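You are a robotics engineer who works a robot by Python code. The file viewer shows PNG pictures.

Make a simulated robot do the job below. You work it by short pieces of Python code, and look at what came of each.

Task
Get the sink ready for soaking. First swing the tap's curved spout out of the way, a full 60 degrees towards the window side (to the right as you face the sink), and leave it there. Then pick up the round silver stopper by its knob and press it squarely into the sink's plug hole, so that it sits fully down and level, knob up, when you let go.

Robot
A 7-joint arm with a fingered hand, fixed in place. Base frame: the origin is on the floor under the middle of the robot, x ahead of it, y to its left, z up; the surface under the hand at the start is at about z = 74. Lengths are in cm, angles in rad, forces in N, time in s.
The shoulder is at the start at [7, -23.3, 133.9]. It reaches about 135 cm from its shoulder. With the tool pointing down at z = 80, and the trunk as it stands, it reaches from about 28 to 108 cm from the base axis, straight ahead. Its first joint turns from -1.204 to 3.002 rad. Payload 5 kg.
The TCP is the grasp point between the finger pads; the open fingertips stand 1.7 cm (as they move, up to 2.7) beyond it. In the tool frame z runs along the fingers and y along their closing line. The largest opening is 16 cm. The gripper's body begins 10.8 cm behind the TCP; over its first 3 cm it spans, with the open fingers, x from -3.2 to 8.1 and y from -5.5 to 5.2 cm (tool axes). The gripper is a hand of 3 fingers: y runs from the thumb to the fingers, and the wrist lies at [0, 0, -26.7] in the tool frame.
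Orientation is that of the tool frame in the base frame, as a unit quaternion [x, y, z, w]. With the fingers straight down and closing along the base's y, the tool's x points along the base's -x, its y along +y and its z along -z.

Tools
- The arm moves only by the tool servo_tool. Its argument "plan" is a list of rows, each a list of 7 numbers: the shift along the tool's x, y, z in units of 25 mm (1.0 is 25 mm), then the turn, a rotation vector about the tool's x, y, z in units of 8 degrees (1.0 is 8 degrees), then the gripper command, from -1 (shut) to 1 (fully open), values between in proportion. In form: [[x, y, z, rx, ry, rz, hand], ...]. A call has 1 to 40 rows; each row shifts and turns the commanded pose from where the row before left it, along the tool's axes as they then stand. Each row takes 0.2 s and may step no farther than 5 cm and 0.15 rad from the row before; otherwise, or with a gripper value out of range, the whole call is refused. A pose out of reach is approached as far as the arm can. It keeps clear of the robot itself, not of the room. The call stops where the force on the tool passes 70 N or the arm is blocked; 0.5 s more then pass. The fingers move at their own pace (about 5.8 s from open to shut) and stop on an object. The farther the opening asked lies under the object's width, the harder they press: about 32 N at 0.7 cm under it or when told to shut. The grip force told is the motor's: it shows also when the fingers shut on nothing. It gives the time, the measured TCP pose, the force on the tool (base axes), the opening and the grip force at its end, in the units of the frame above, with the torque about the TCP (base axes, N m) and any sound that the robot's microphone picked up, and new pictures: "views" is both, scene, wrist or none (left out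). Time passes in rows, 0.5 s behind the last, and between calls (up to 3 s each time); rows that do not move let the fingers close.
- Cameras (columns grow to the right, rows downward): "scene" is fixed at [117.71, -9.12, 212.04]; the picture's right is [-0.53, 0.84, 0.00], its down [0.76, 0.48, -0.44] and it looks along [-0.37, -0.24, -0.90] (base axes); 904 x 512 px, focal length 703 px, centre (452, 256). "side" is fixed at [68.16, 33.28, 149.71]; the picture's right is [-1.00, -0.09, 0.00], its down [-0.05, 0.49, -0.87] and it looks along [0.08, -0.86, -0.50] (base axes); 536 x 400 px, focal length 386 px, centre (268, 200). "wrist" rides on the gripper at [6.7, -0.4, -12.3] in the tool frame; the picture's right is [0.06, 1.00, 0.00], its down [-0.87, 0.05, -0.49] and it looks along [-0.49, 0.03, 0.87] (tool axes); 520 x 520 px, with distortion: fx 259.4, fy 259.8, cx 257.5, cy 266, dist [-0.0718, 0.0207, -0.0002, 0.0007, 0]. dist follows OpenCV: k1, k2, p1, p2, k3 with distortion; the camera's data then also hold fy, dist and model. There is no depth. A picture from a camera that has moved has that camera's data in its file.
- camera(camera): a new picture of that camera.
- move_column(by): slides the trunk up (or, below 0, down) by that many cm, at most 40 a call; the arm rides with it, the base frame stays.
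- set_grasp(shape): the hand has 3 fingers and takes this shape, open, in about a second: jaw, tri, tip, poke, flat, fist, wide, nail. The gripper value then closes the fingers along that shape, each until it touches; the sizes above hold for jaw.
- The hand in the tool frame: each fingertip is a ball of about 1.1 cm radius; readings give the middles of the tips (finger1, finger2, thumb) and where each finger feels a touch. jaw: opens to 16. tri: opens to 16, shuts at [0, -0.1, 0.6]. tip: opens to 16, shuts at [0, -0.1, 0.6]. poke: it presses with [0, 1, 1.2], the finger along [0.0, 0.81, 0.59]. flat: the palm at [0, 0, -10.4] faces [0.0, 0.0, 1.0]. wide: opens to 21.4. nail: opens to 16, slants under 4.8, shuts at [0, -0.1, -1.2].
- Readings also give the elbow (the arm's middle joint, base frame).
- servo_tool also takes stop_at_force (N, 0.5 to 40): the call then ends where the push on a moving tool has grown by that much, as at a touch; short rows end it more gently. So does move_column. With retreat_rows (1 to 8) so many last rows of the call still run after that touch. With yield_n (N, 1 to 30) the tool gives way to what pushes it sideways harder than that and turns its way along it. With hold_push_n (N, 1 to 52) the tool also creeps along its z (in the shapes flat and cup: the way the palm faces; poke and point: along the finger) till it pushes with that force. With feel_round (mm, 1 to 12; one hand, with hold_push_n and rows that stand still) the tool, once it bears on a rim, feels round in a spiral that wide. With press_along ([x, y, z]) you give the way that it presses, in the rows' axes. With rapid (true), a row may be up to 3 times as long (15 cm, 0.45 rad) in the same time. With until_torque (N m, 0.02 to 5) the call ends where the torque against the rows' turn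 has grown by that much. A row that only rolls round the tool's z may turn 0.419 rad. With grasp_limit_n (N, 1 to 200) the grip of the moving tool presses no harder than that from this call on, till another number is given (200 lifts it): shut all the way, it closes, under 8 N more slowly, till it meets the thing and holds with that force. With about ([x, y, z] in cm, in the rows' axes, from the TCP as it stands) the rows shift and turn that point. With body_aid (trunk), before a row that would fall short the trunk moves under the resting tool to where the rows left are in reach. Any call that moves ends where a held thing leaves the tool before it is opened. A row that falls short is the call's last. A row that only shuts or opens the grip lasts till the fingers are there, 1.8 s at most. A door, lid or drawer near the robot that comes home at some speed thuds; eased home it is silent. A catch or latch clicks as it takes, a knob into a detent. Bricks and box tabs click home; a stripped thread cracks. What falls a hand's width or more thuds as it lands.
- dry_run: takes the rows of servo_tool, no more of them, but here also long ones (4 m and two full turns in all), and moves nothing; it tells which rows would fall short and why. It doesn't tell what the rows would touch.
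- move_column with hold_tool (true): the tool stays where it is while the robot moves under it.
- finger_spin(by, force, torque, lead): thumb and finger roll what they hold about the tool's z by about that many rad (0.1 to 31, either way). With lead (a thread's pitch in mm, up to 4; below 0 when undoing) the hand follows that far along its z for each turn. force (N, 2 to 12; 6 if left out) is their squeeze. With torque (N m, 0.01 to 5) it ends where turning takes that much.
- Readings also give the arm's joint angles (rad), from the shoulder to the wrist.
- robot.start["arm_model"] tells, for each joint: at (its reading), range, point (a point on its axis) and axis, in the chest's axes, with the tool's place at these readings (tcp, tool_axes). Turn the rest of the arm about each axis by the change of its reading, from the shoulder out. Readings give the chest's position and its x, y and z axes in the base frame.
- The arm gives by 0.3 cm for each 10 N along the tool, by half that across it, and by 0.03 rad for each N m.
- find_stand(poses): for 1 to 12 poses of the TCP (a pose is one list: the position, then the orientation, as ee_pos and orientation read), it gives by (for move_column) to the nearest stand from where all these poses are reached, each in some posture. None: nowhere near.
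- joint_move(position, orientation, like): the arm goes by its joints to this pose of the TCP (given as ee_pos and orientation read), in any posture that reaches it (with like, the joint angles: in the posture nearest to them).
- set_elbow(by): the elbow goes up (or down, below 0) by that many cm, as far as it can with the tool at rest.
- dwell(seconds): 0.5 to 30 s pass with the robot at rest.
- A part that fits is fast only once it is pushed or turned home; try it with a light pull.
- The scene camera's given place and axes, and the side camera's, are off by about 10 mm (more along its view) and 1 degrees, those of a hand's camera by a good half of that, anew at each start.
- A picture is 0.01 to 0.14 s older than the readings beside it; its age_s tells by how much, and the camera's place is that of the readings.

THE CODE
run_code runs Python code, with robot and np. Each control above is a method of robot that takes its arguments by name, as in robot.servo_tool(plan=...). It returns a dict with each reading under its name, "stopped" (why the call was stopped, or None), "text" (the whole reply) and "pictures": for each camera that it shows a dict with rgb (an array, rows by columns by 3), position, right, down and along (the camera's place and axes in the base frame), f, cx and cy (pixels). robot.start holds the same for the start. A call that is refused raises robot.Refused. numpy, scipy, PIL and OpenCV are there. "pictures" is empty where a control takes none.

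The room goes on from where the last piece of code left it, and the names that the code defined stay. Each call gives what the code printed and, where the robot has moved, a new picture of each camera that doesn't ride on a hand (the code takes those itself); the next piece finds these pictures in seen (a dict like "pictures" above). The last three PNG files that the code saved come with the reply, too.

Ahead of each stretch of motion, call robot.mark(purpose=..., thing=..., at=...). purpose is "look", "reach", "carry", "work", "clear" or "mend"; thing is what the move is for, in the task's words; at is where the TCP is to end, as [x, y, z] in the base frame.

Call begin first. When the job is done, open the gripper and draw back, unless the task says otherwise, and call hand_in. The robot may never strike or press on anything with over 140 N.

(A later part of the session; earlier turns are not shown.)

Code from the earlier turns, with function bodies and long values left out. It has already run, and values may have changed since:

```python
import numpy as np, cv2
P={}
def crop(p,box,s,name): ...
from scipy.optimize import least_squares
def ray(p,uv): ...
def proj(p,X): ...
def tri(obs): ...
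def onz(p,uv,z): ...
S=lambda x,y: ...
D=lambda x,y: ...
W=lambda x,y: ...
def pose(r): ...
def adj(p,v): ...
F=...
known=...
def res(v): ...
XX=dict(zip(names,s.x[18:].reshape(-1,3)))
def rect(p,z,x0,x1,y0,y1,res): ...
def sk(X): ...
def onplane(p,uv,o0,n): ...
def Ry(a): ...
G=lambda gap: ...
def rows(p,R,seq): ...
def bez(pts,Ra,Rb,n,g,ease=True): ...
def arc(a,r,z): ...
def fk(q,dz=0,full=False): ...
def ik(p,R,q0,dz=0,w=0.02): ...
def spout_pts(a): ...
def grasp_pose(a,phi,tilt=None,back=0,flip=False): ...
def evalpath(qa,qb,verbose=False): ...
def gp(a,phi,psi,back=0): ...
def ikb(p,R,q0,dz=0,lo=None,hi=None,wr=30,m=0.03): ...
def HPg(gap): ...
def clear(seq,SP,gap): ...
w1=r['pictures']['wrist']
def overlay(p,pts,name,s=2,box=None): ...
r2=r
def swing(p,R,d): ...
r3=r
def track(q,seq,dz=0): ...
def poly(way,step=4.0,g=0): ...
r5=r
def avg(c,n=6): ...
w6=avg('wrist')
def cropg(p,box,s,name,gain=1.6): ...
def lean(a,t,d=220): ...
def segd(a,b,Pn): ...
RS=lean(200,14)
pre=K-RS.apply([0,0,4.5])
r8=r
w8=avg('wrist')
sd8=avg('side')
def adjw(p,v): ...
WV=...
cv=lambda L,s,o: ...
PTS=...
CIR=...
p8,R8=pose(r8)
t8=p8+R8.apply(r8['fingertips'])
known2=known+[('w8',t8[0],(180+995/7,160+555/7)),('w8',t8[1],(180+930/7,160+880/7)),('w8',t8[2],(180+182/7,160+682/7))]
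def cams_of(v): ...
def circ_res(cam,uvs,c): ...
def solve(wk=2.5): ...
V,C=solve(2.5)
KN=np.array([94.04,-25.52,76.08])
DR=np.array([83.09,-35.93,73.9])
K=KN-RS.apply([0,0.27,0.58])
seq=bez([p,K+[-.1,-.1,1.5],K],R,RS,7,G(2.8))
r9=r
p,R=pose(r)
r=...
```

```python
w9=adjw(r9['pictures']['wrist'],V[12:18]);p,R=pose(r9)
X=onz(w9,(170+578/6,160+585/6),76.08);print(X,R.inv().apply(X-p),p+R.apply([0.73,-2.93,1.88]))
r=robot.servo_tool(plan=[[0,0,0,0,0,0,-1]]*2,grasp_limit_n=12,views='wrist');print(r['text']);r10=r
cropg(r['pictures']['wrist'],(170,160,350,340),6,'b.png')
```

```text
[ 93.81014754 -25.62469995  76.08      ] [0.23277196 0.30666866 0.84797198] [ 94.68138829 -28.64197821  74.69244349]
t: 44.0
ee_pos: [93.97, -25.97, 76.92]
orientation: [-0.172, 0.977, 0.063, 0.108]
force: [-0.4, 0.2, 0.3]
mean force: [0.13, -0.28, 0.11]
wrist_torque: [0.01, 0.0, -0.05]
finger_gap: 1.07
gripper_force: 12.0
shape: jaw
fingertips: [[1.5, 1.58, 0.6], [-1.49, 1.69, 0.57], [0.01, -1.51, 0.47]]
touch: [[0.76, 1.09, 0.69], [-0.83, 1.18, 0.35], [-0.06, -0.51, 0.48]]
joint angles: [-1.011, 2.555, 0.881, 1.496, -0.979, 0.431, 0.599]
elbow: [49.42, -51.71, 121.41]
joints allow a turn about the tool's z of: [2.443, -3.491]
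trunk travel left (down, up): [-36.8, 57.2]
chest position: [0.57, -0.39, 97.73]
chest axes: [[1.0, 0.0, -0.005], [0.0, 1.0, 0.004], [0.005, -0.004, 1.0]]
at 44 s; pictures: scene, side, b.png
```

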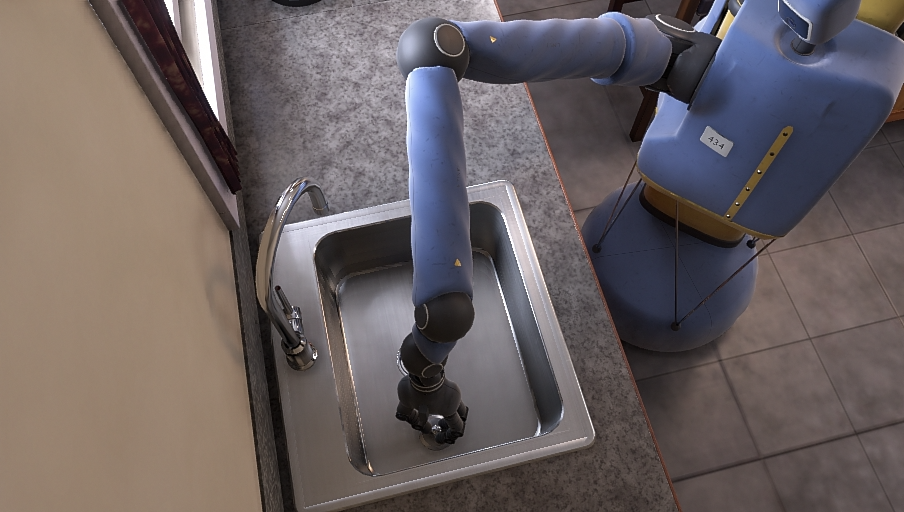

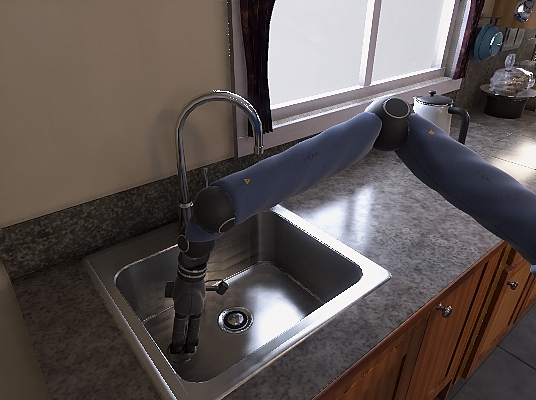

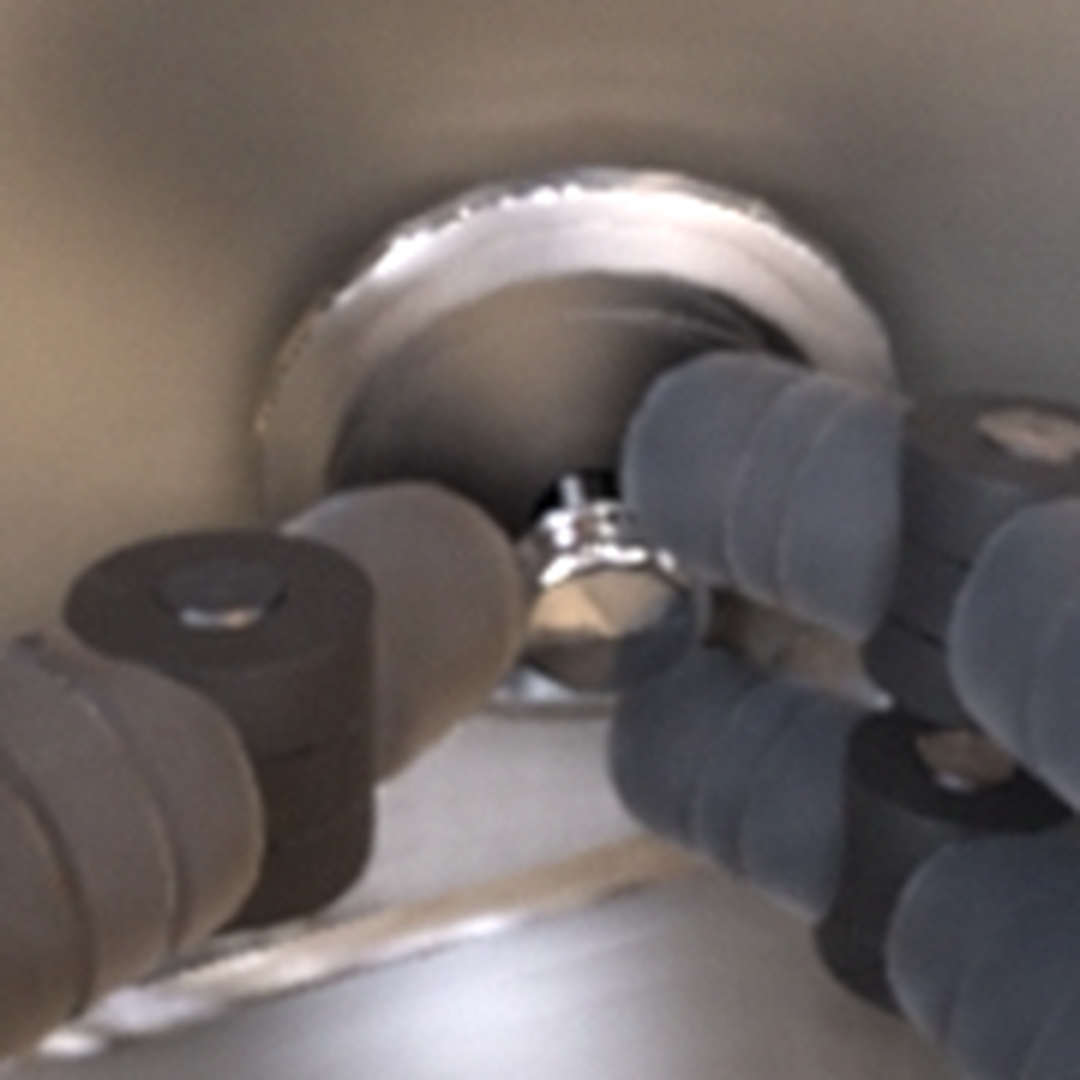

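```python
w10=avg('wrist')
pG,RGr=pose(r)
kt=np.array([-0.04,0.52,0.5]);kw=pG+RGr.apply(kt);print(kw)
T=np.r_[DR[:2]+(pG-kw)[:2],pG[2]]
H=T+[0,0,3.0]
seq=bez([pG,pG+[0,0,5],T+[2,2,5],H],RGr,RGr,14,-1.0)
robot.mark(purpose='carry',thing='round silver stopper',at=[float(x) for x in T])
r=robot.servo_tool(plan=rows(pG,RGr,seq));print(r['text']);print(H);r11=r
w11=avg('wrist');sd11=avg('side')
cropg(w11,(170,130,350,310),6,'a.png');cropg(sd11,(195,270,275,345),12,'b.png',1.5)
```

```text
[ 93.91951526 -25.39185415  76.48965285]
t: 47.2
ee_pos: [83.11, -36.19, 79.97]
orientation: [-0.172, 0.977, 0.063, 0.108]
force: [-1.2, 0.1, -0.4]
wrist_torque: [-0.02, 0.0, 0.02]
finger_gap: 1.03
gripper_force: 12.3
shape: jaw
fingertips: [[1.5, 1.58, 0.6], [-1.49, 1.69, 0.57], [0.01, -1.51, 0.47]]
touch: [[0.83, 1.14, 0.75], [-0.93, 1.1, 0.38], [-0.1, -0.49, 0.52]]
joint angles: [-0.84, 2.316, 0.817, 1.742, -1.049, 0.393, 0.546]
elbow: [38.51, -62.86, 122.62]
joints allow a turn about the tool's z of: [2.443, -3.665]
trunk travel left (down, up): [-36.8, 57.2]
chest position: [0.34, -0.53, 97.67]
chest axes: [[1.0, 0.0, -0.0042], [0.0, 1.0, 0.0048], [0.0042, -0.0048, 1.0]]
[ 83.14048474 -36.50814585  79.92      ]
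at 47 s; pictures: scene, side, a.png, b.png
```

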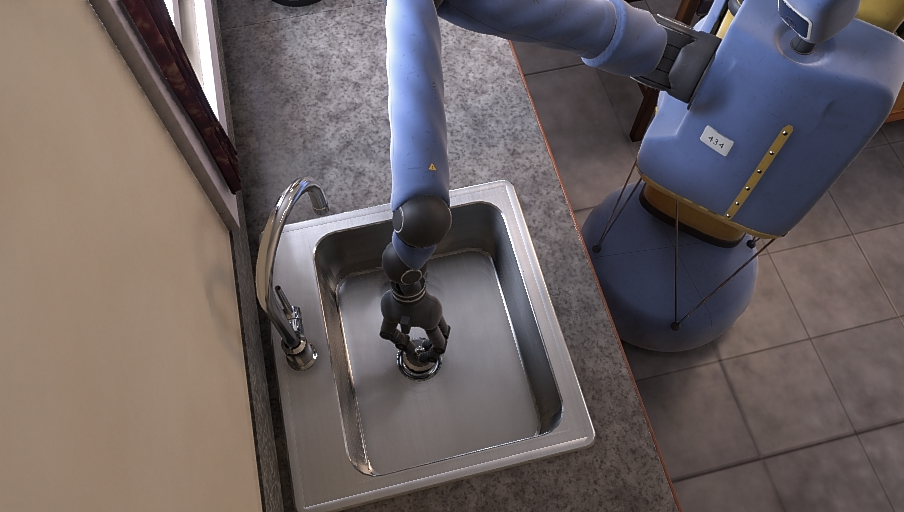

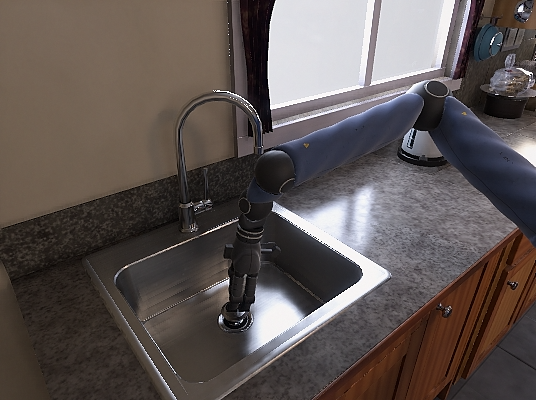

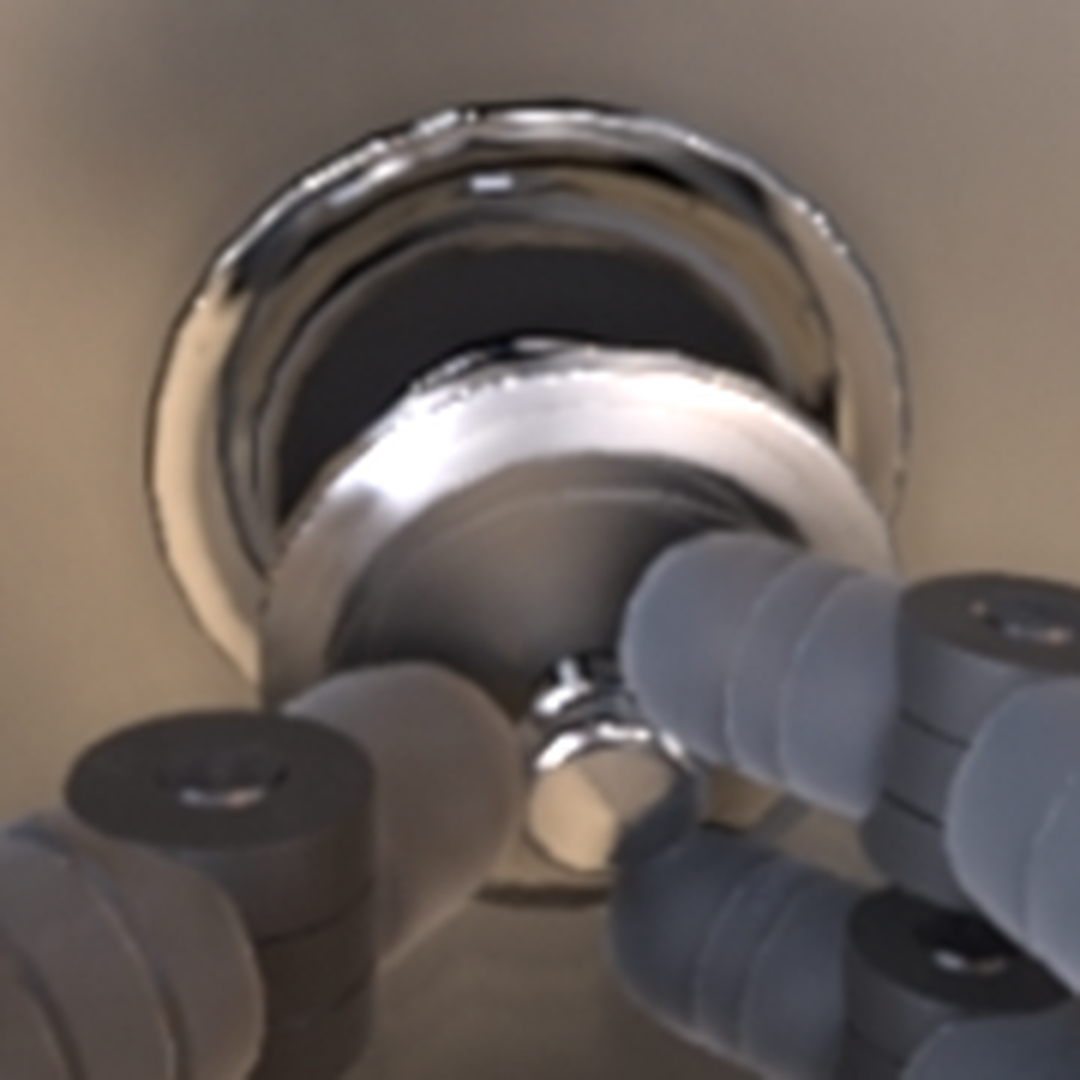

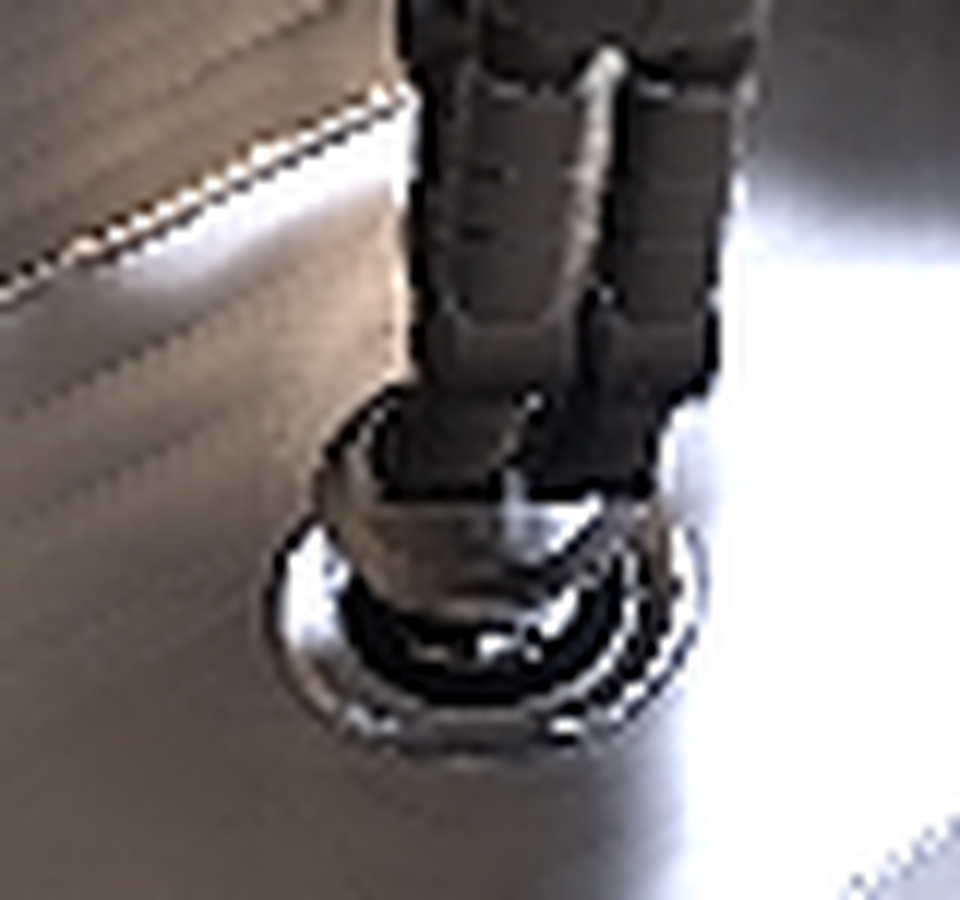

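```python
c11=adjw(w11,V[12:18]);p,R=pose(r)
dpts=cv([(250,692),(185,612),(150,520),(145,430),(175,330),(230,245),(310,175),(400,125),(470,106),(560,100),(660,115),(750,155),(830,222),(885,310),(910,410),(900,500)],6,[170,130])
spts=cv([(257,680),(262,600),(290,520),(350,445),(420,392),(490,362),(580,348),(670,355),(760,392),(835,450),(885,530),(898,580)],6,[170,130])
def fitc(cam,uvs,z,rad=None):
    X=np.array([onz(cam,uv,z)[:2] for uv in uvs])
    s=least_squares(lambda c:np.linalg.norm(X-c[:2],axis=1)-(rad or c[2]),np.r_[X.mean(0),4]);return s.x.round(2),np.abs(s.fun).max().round(2)
for z in (73.7,73.9,74.1): print('drain',z,fitc(c11,dpts,z),fitc(c11,dpts,z,4.56))
for z in (77.0,77.21,77.4): print('disc',z,fitc(c11,spts,z),fitc(c11,spts,z,3.47))
print('knob',p+R.apply(kt),onz(c11,(170+607/6,130+772/6),79.15))
def circ(c,rad,n=40): return np.array([[c[0]+rad*np.cos(t),c[1]+rad*np.sin(t),c[2]] for t in np.linspace(0,2*np.pi,n)])
kn=p+R.apply(kt);pts=np.r_[circ(DR,4.56),circ([kn[0],kn[1],77.21],3.47)]
overlay(c11,pts,'a.png',6,(170,130,350,310))
overlay(adj(sd11,V[6:12]),pts,'b.png',12,(195,270,275,345))
overlay(adj(avg('scene'),V[:6]),pts,'c.png',12,(380,315,460,390))
```

```text
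drain 73.7 (array([ 83.46, -35.87,   4.72]), np.float64(0.05)) (array([ 83.33, -35.97,   4.  ]), np.float64(0.27))
drain 73.9 (array([ 83.35, -35.93,   4.66]), np.float64(0.05)) (array([ 83.27, -36.  ,   4.  ]), np.float64(0.19))
drain 74.1 (array([ 83.25, -36.  ,   4.6 ]), np.float64(0.05)) (array([ 83.21, -36.03,   4.  ]), np.float64(0.11))
disc 77.0 (array([ 83.26, -35.69,   3.43]), np.float64(0.05)) (array([ 83.31, -35.66,   4.  ]), np.float64(0.06))
disc 77.21 (array([ 83.12, -35.77,   3.37]), np.float64(0.04)) (array([ 83.23, -35.71,   4.  ]), np.float64(0.09))
disc 77.4 (array([ 83.  , -35.85,   3.33]), np.float64(0.04)) (array([ 83.16, -35.76,   4.  ]), np.float64(0.12))
knob [ 83.05951526 -35.61185415  79.53965285] [ 83.13817261 -35.67322876  79.15      ]
at 47 s; pictures: a.png, b.png, c.png
```

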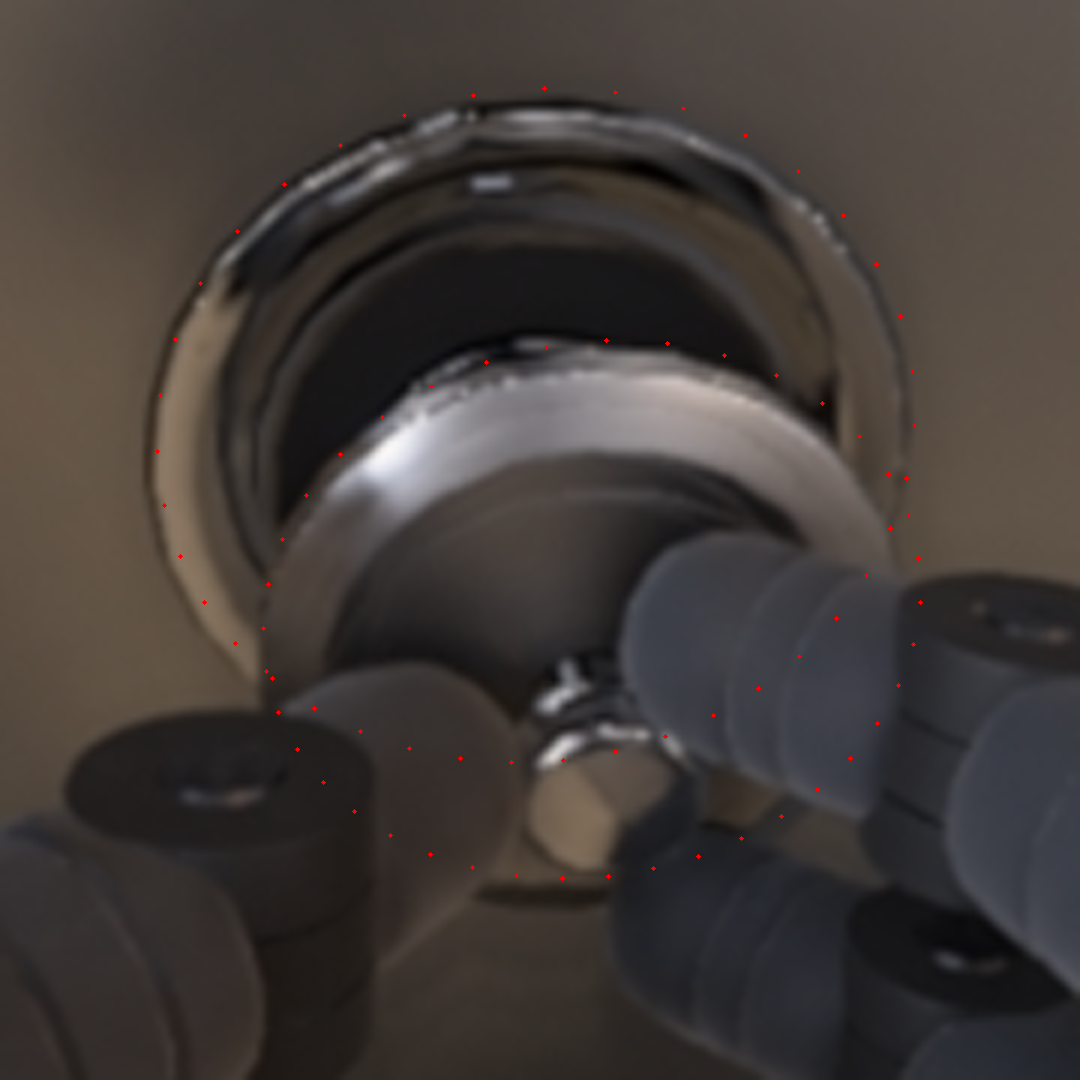

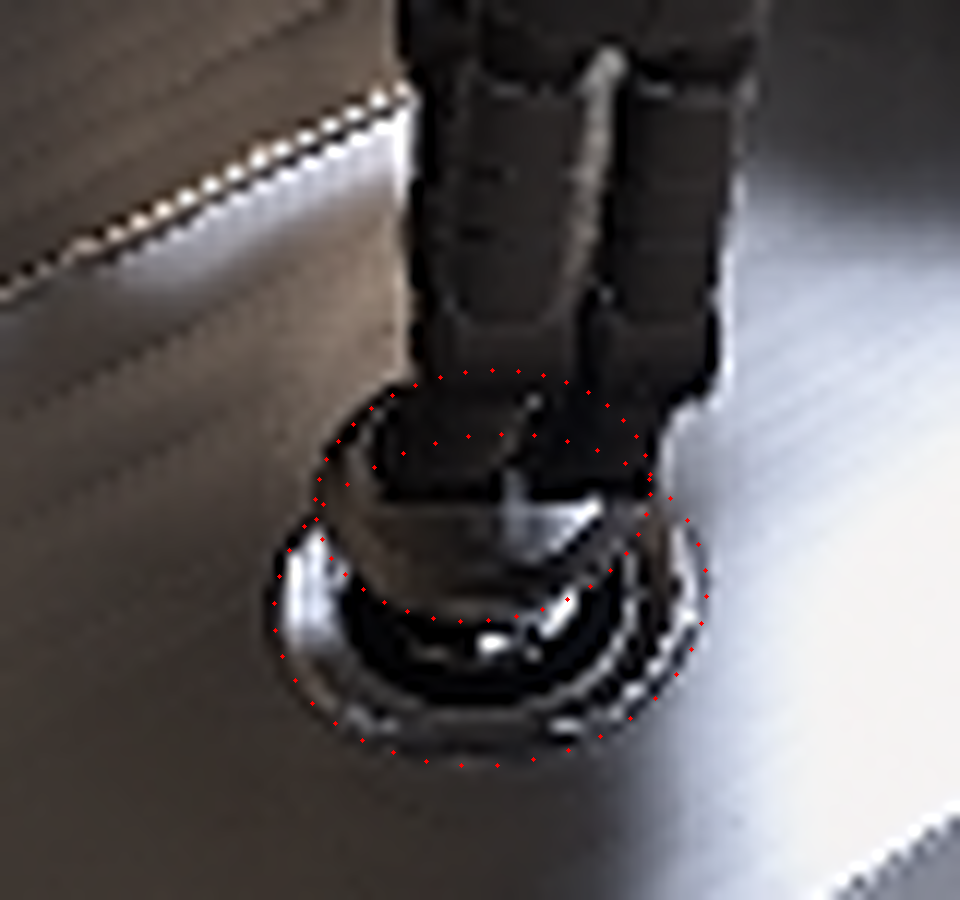

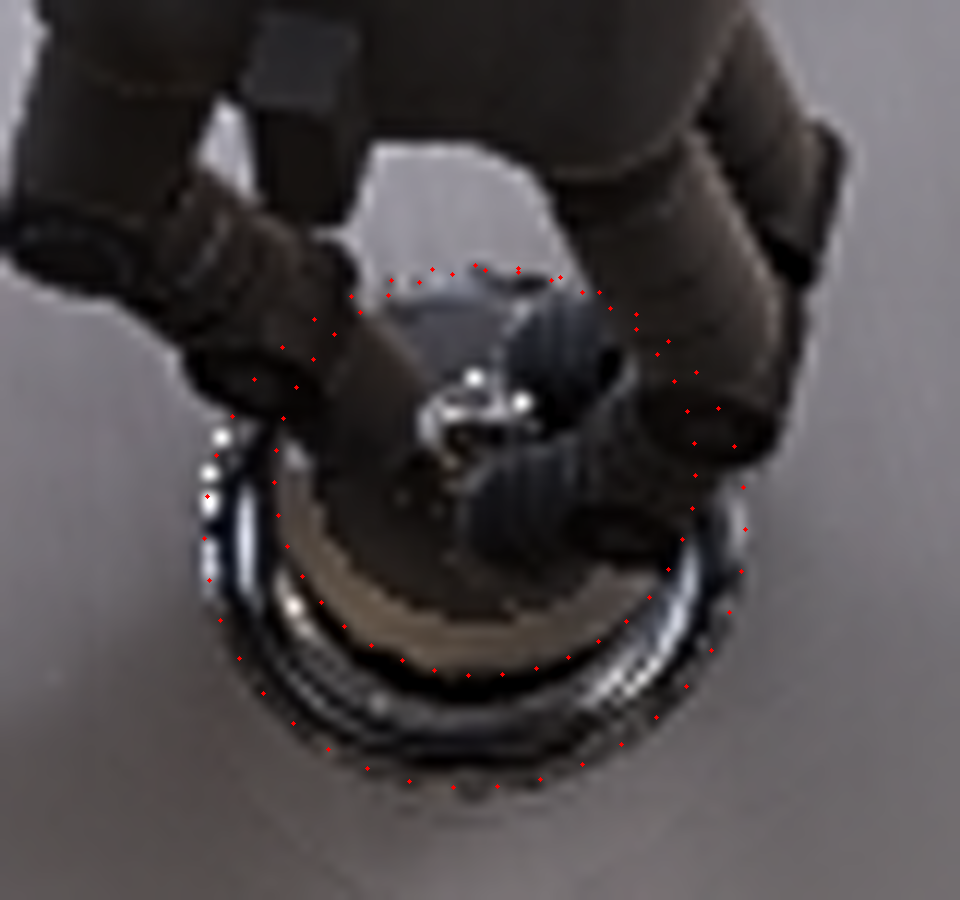

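```python
p,R=pose(r)
T=np.array([p[0]+0.06,p[1]-0.30,76.9])
robot.mark(purpose='carry',thing='round silver stopper',at=[float(x) for x in T])
seq=bez([p,T+[0,0,2.4],T+[0,0,1.1]],R,R,4,-1.0)
r=robot.servo_tool(plan=rows(p,R,seq),stop_at_force=4);print(r['ee_pos'],r['force'],r['stopped'],T)
if not r['stopped']:
    p,R=pose(r)
    seq=[(T+[0,0,h],R,-1.0) for h in np.arange(0.9,-1.3,-0.15)]
    r=robot.servo_tool(plan=rows(p,R,seq),stop_at_force=4)
print(r['text']);r12=r
w12=avg('wrist');sd12=avg('side');sc12=avg('scene')
cropg(w12,(170,150,350,330),6,'a.png');cropg(sd12,(195,270,275,345),12,'b.png',1.5);cropg(sc12,(380,315,460,390),12,'c.png',1.5)
```

```text
[83.13, -36.82, 77.99] [-0.5, 0.3, -1.3] None [ 83.17 -36.49  76.9 ]
t: 51.1
ee_pos: [83.31, -36.56, 76.9]
orientation: [-0.172, 0.977, 0.062, 0.107]
force: [-0.3, -0.3, 0.2]
wrist_torque: [0.01, 0.03, -0.03]
finger_gap: 0.98
gripper_force: 12.0
shape: jaw
fingertips: [[1.57, 1.48, 0.49], [-1.49, 1.69, 0.57], [0.0, -1.49, 0.5]]
touch: [[0.88, 1.04, 0.66], [-0.85, 1.19, 0.5], [-0.12, -0.52, 0.56]]
joint angles: [-0.873, 2.314, 0.801, 1.749, -1.012, 0.36, 0.552]
elbow: [39.16, -63.04, 121.47]
joints allow a turn about the tool's z of: [2.443, -3.665]
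trunk travel left (down, up): [-36.8, 57.2]
chest position: [0.34, -0.53, 97.66]
chest axes: [[1.0, 0.0, -0.0042], [0.0, 1.0, 0.0048], [0.0042, -0.0048, 1.0]]
stopped in row 10: the force on the tool changed by as much as was asked; the commanded pose now lies on the row's line, as far along as the tool got
at 51 s; pictures: scene, side, a.png, b.png, c.png
```

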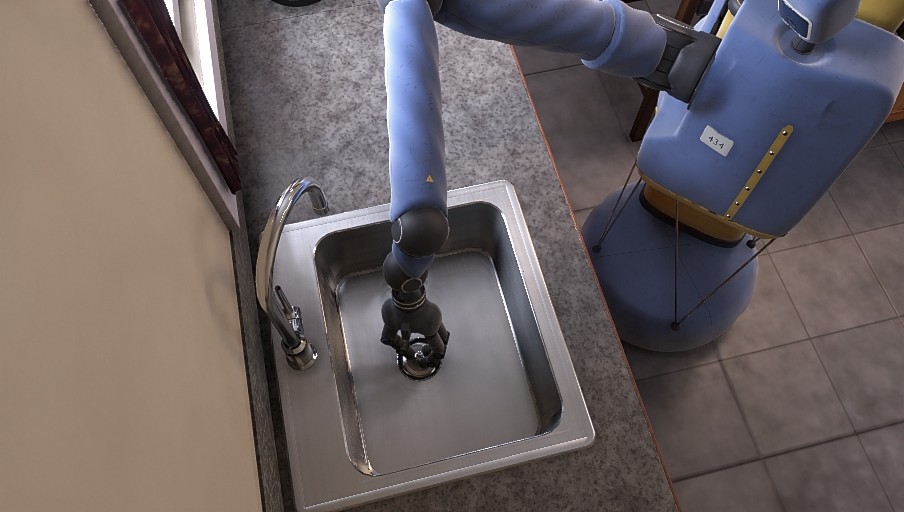

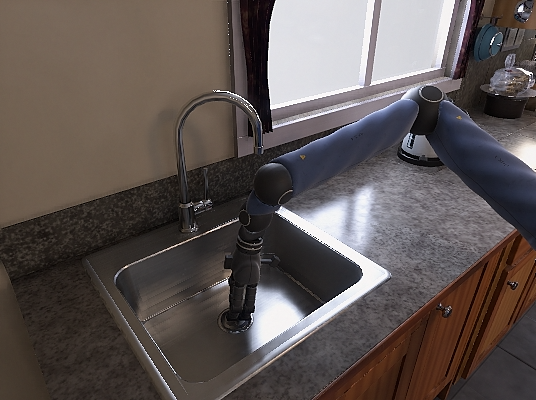

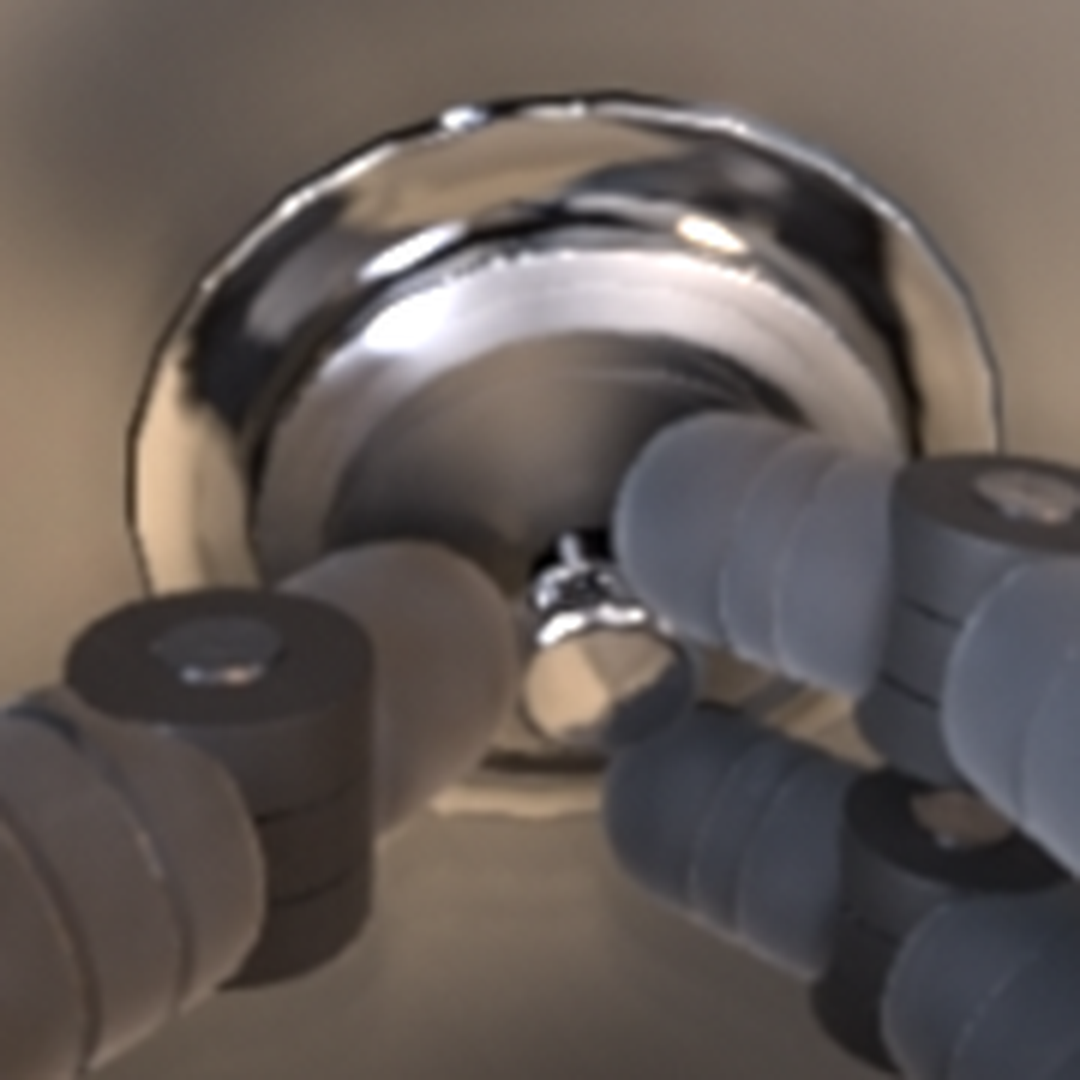

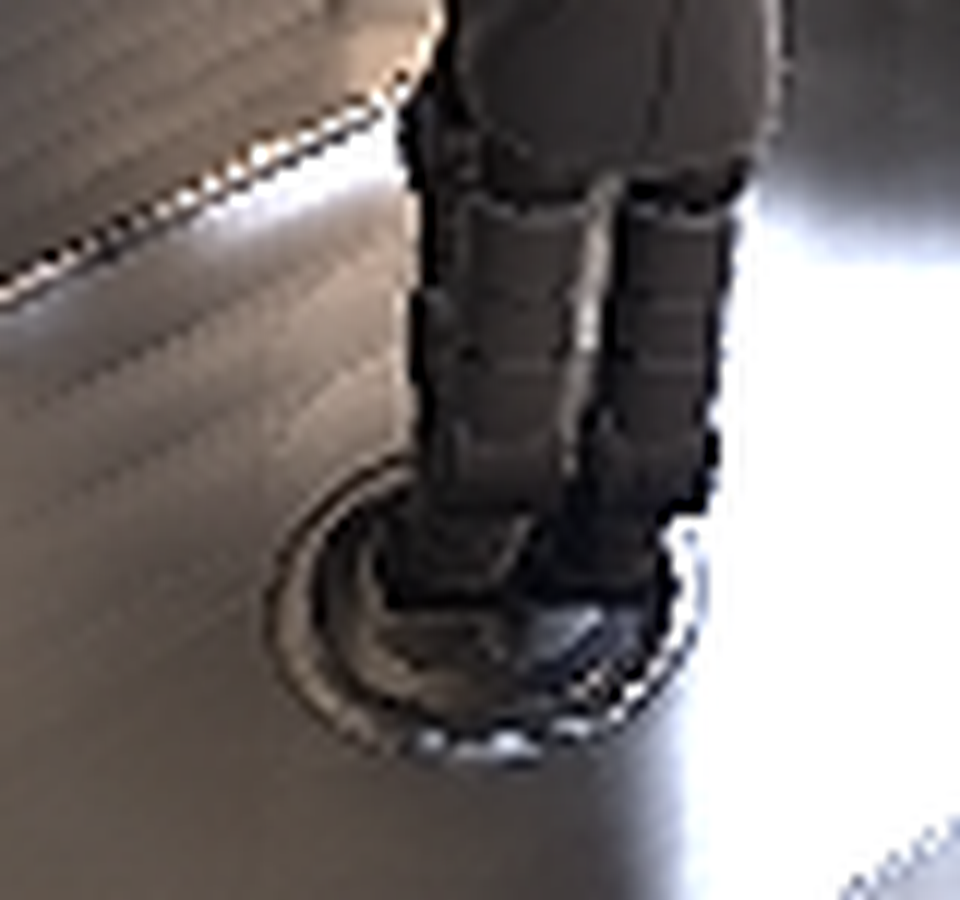

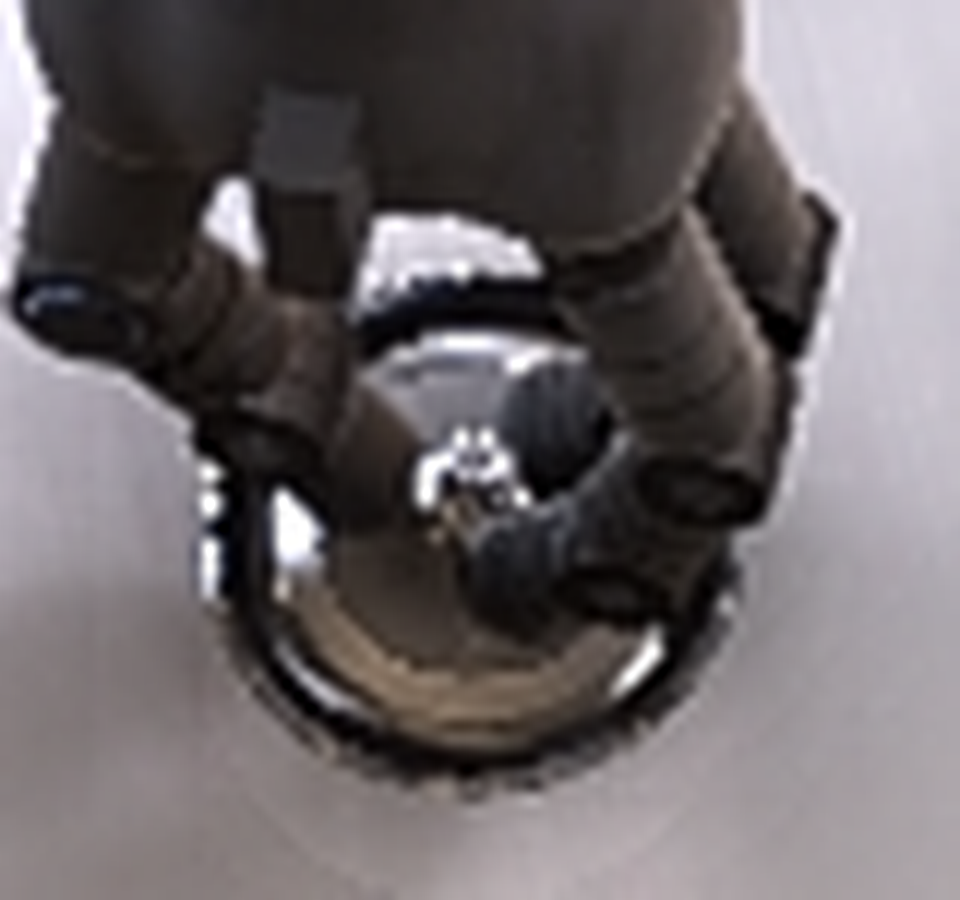

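```python
c12=adjw(w12,V[12:18]);p,R=pose(r)
dp=cv([(148,595),(127,500),(140,400),(195,290),(280,200),(380,140),(490,103),(600,90),(720,110),(830,155),(915,220),(975,310),(1002,420),(520,818)],6,[170,150])
sp=cv([(252,560),(258,470),(290,400),(350,328),(420,278),(490,248),(580,232),(670,240),(760,275),(835,335),(885,410),(897,450),(530,770)],6,[170,150])
a=fitc(c12,dp,73.9)[0];b=fitc(c12,sp,74.15)[0];print(a,b)
if np.linalg.norm(a[:2]-b[:2])<0.25:
    robot.mark(purpose='work',thing='round silver stopper',at=[float(x) for x in p-[0,0,.1]])
    r=robot.servo_tool(plan=[[0,0,0,0,0,0,-1]]*8,hold_push_n=12,press_along=[float(x) for x in R.inv().apply([0,0,-1])]);print(r['text']);r13=r
    w13=avg('wrist');cropg(w13,(170,150,350,330),6,'a.png')
```

```text
[ 83.23 -35.89   4.61] [ 83.24 -35.83   3.42]
t: 52.8
ee_pos: [83.28, -36.5, 76.79]
orientation: [-0.172, 0.977, 0.06, 0.108]
force: [-2.3, -1.4, 11.4]
mean force: [-1.34, -0.52, 10.06]
wrist_torque: [-0.09, 0.04, 0.02]
finger_gap: 1.01
gripper_force: 11.8
shape: jaw
fingertips: [[1.57, 1.48, 0.49], [-1.49, 1.69, 0.57], [0.03, -1.48, 0.36]]
touch: [[1.09, 1.11, 0.83], [-0.94, 1.06, 0.39], [0.19, -0.88, 0.99]]
joint angles: [-0.874, 2.316, 0.798, 1.747, -1.009, 0.36, 0.552]
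elbow: [39.79, -62.83, 121.69]
joints allow a turn about the tool's z of: [2.443, -3.665]
trunk travel left (down, up): [-36.8, 57.2]
chest position: [0.29, -0.5, 97.73]
chest axes: [[1.0, 0.0, -0.0032], [0.0, 1.0, 0.0044], [0.0032, -0.0044, 1.0]]
at 53 s; pictures: scene, side, a.png
```

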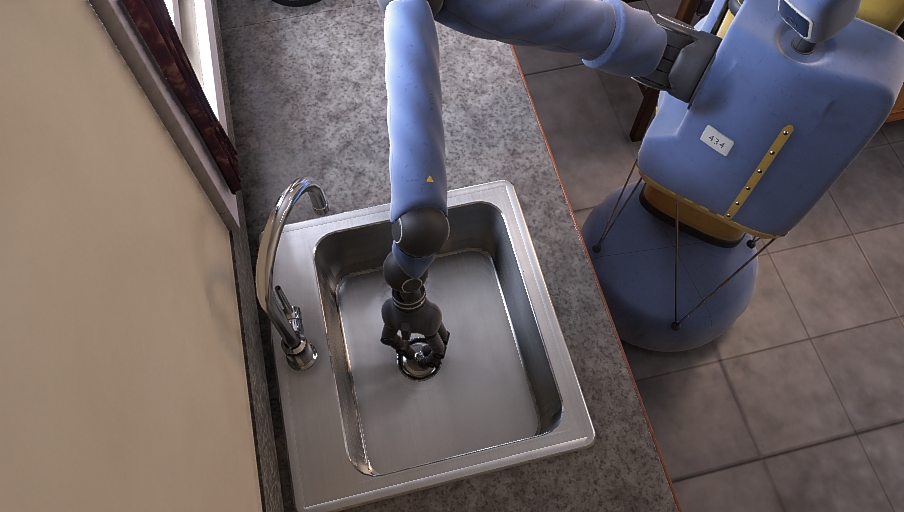

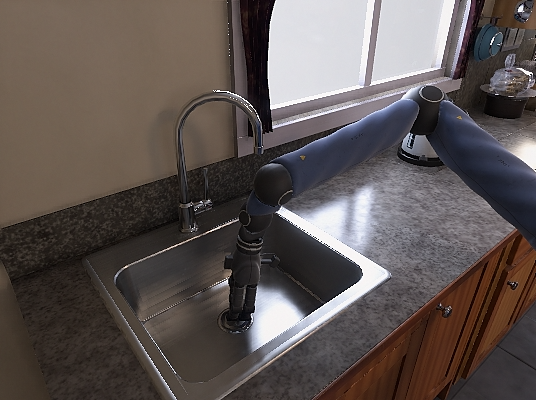

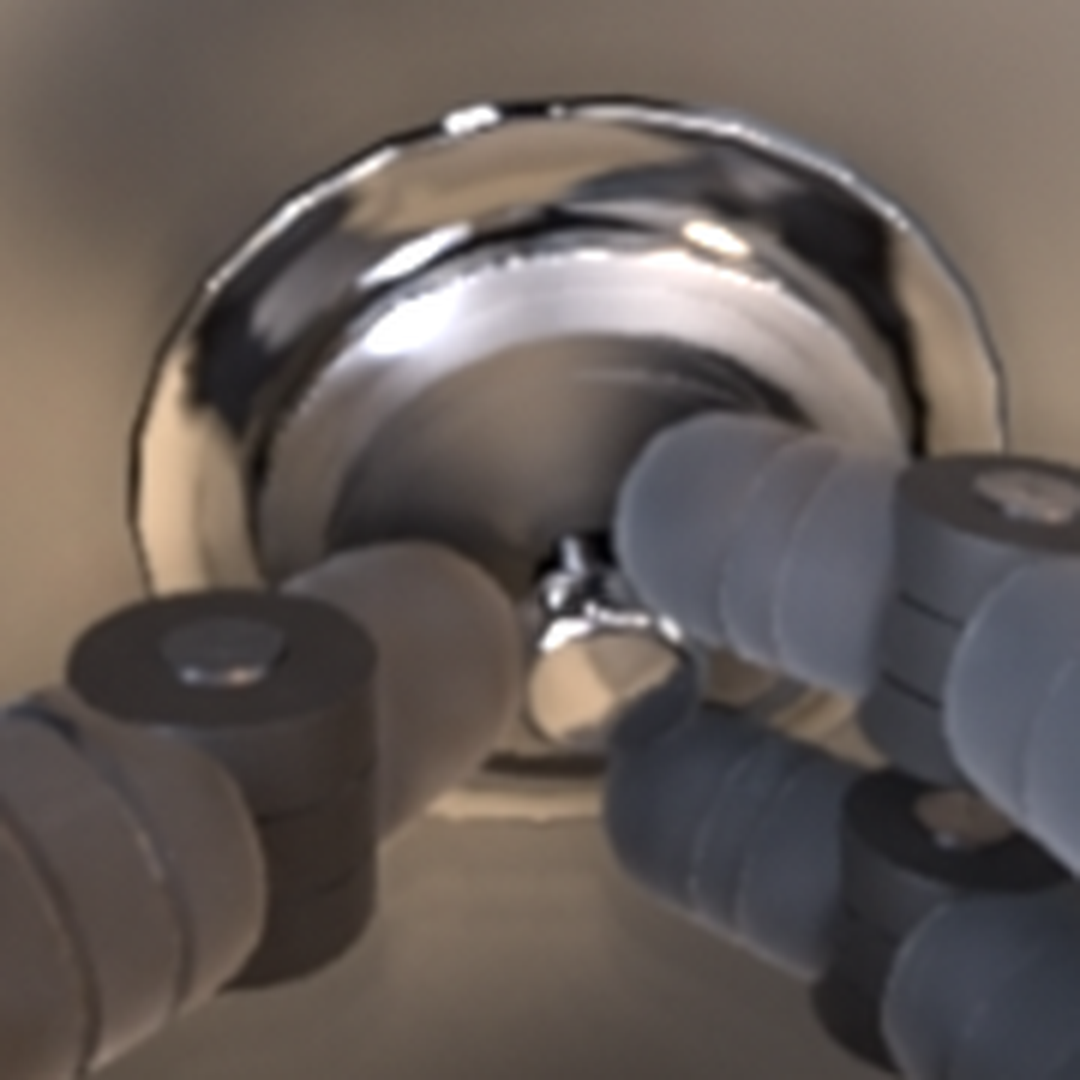

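```python
BL={'w6':cv([(211,440),(250,320),(330,255),(410,240),(520,275),(610,370),(648,490),(615,615),(540,680),(450,695),(330,655),(245,560)],10,[160,100]),
'scene':cv([(155,280),(190,190),(275,157),(365,190),(400,272),(365,358),(278,391),(190,360)],8,[385,325]),
'side':cv([(686,252),(730,182),(810,158),(890,182),(921,240),(885,308),(800,337),(720,310)],10,[155,295]),
'w8':cv([(205,0),(245,28),(295,41),(340,29),(370,0)],2,[0,0]),
'w11':cv([(277,480),(300,375),(365,295),(450,255),(550,245),(650,255),(730,305),(775,370)],6,[170,130])}
C['w11']=c11
s=least_squares(lambda c:np.concatenate([circ_res(C[k],u,c) for k,u in BL.items()]),[83.1,-35.9,73.9,3.1]);print('seat',s.x.round(2),np.abs(s.fun).max())
p,R=pose(r)
r=robot.servo_tool(plan=[[0,0,0,0,0,0,-1]]*8,hold_push_n=26,grasp_limit_n=18,press_along=[float(x) for x in R.inv().apply([0,0,-1])]);print(r['text']);r14=r
w14=avg('wrist');cropg(w14,(170,150,350,330),6,'a.png')
```

```text
seat [ 83.13 -35.95  73.9    3.04] 1.588377819089044
t: 54.6
ee_pos: [83.3, -36.47, 76.73]
orientation: [-0.173, 0.977, 0.061, 0.107]
force: [1.0, -3.5, 26.7]
mean force: [-1.13, -1.54, 23.52]
wrist_torque: [-0.1, 0.21, -0.03]
finger_gap: 1.26
gripper_force: 17.9
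shape: jaw
fingertips: [[1.48, 1.56, 0.47], [-1.49, 1.69, 0.57], [-0.01, -1.47, 0.34]]
touch: [[1.61, 1.27, 1.23], [-0.9, 1.09, 0.44], [0.28, -1.03, 1.09]]
joint angles: [-0.878, 2.318, 0.796, 1.744, -1.005, 0.361, 0.55]
elbow: [39.39, -62.83, 121.41]
joints allow a turn about the tool's z of: [2.443, -3.665]
trunk travel left (down, up): [-36.8, 57.2]
chest position: [0.16, -0.52, 97.83]
chest axes: [[1.0, 0.0, -0.002], [0.0, 1.0, 0.004], [0.002, -0.004, 1.0]]
at 55 s; pictures: scene, side, a.png
```

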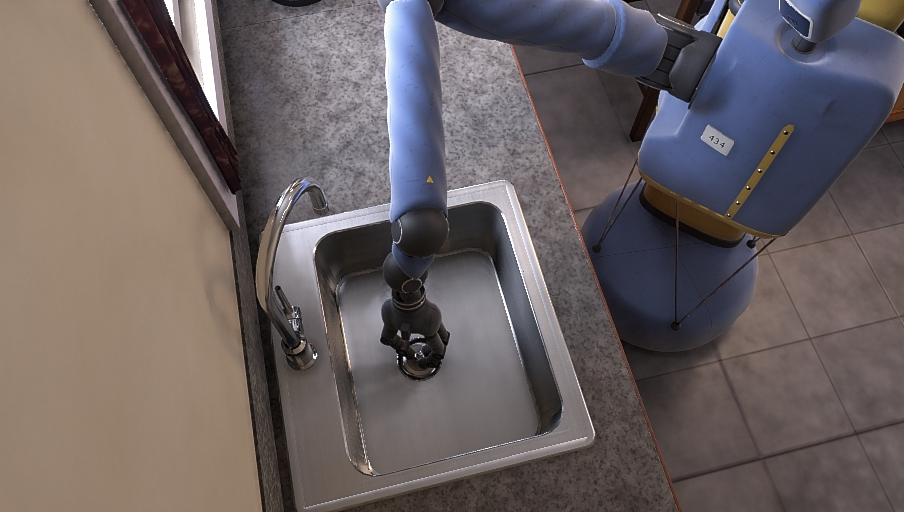

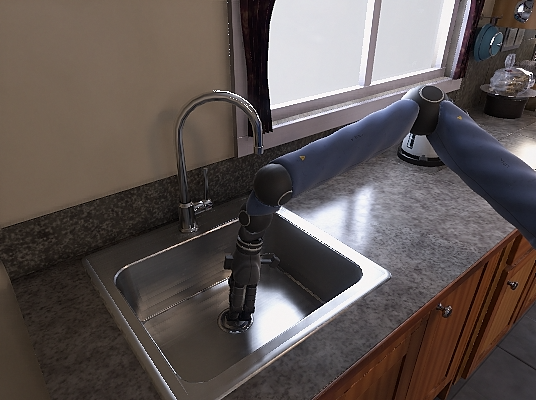

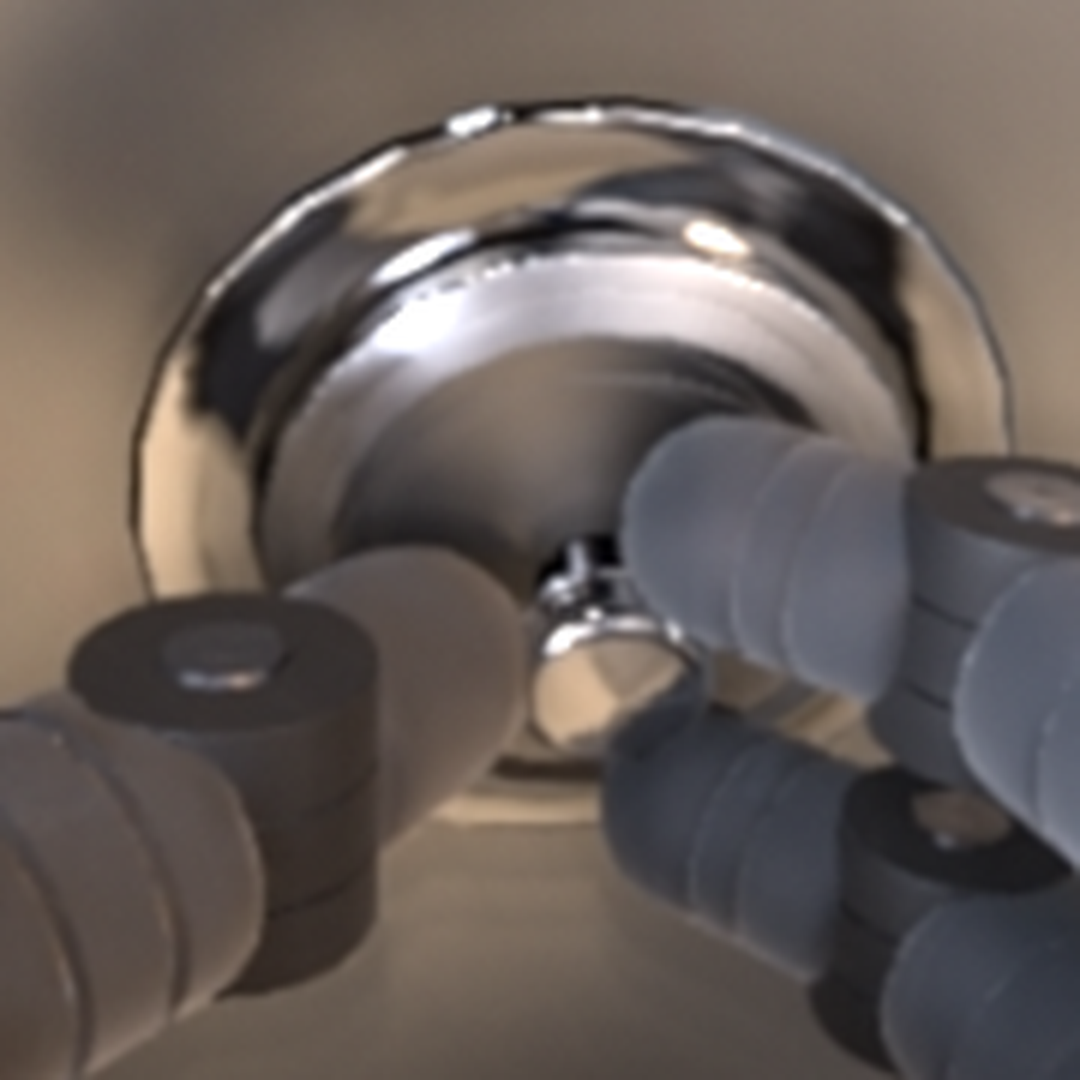

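```python
p,R=pose(r)
E=np.array([79.5,-34.5,97.])
robot.mark(purpose='clear',thing='round silver stopper',at=[float(x) for x in E])
r=robot.servo_tool(plan=[[0,0,0,0,0,0,-1]]*5,hold_push_n=1.5,press_along=[float(x) for x in R.inv().apply([0,0,-1])]);print(r['ee_pos'],r['force'],r['stopped'])
p,R=pose(r)
seq=[(p,R,G(2.4))]+bez([p,p+[0,0,9],E],R,R,13,G(5))
t=robot.dry_run(plan=rows(p,R,seq))['text'];print(t);assert 'every row' in t
r=robot.servo_tool(plan=rows(p,R,seq));print(r['text']);r15=r
w15=avg('wrist');sd15=avg('side');sc15=avg('scene')
c15=adjw(w15,V[12:18]);uv=proj(c15,DR).astype(int);print(uv)
cropg(w15,(uv[0]-50,uv[1]-50,uv[0]+50,uv[1]+50),10,'a.png');cropg(sd15,(205,295,265,345),16,'b.png',1.5);cropg(sc15,(250,160,470,400),4,'c.png',1.2)
```

```text
[83.18, -36.46, 76.8] [-0.3, 0.6, -0.8] None
every row is in reach
fingertips at the last pose, as now bent (base frame): [[77.7, -33.5, 96.2], [80.4, -32.4, 96.8], [80.1, -35.7, 96.4]]
t: 59.9
ee_pos: [79.41, -34.54, 97.02]
orientation: [-0.173, 0.977, 0.062, 0.107]
force: [0.4, 0.1, 0.0]
wrist_torque: [0.01, 0.0, -0.01]
finger_gap: 5.05
gripper_force: 0.0
shape: jaw
fingertips: [[1.49, 3.46, 0.6], [-1.48, 3.57, 0.69], [-0.05, -3.61, 0.53]]
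joint angles: [-0.62, 2.367, 0.84, 1.723, -1.204, 0.586, 0.545]
elbow: [33.64, -60.58, 130.49]
joints allow a turn about the tool's z of: [2.443, -3.665]
trunk travel left (down, up): [-36.8, 57.2]
chest position: [0.34, -0.42, 97.9]
chest axes: [[1.0, 0.0, -0.0038], [0.0, 1.0, 0.0045], [0.0038, -0.0045, 1.0]]
[223 160]
at 60 s; pictures: scene, side, a.png, b.png, c.png
```

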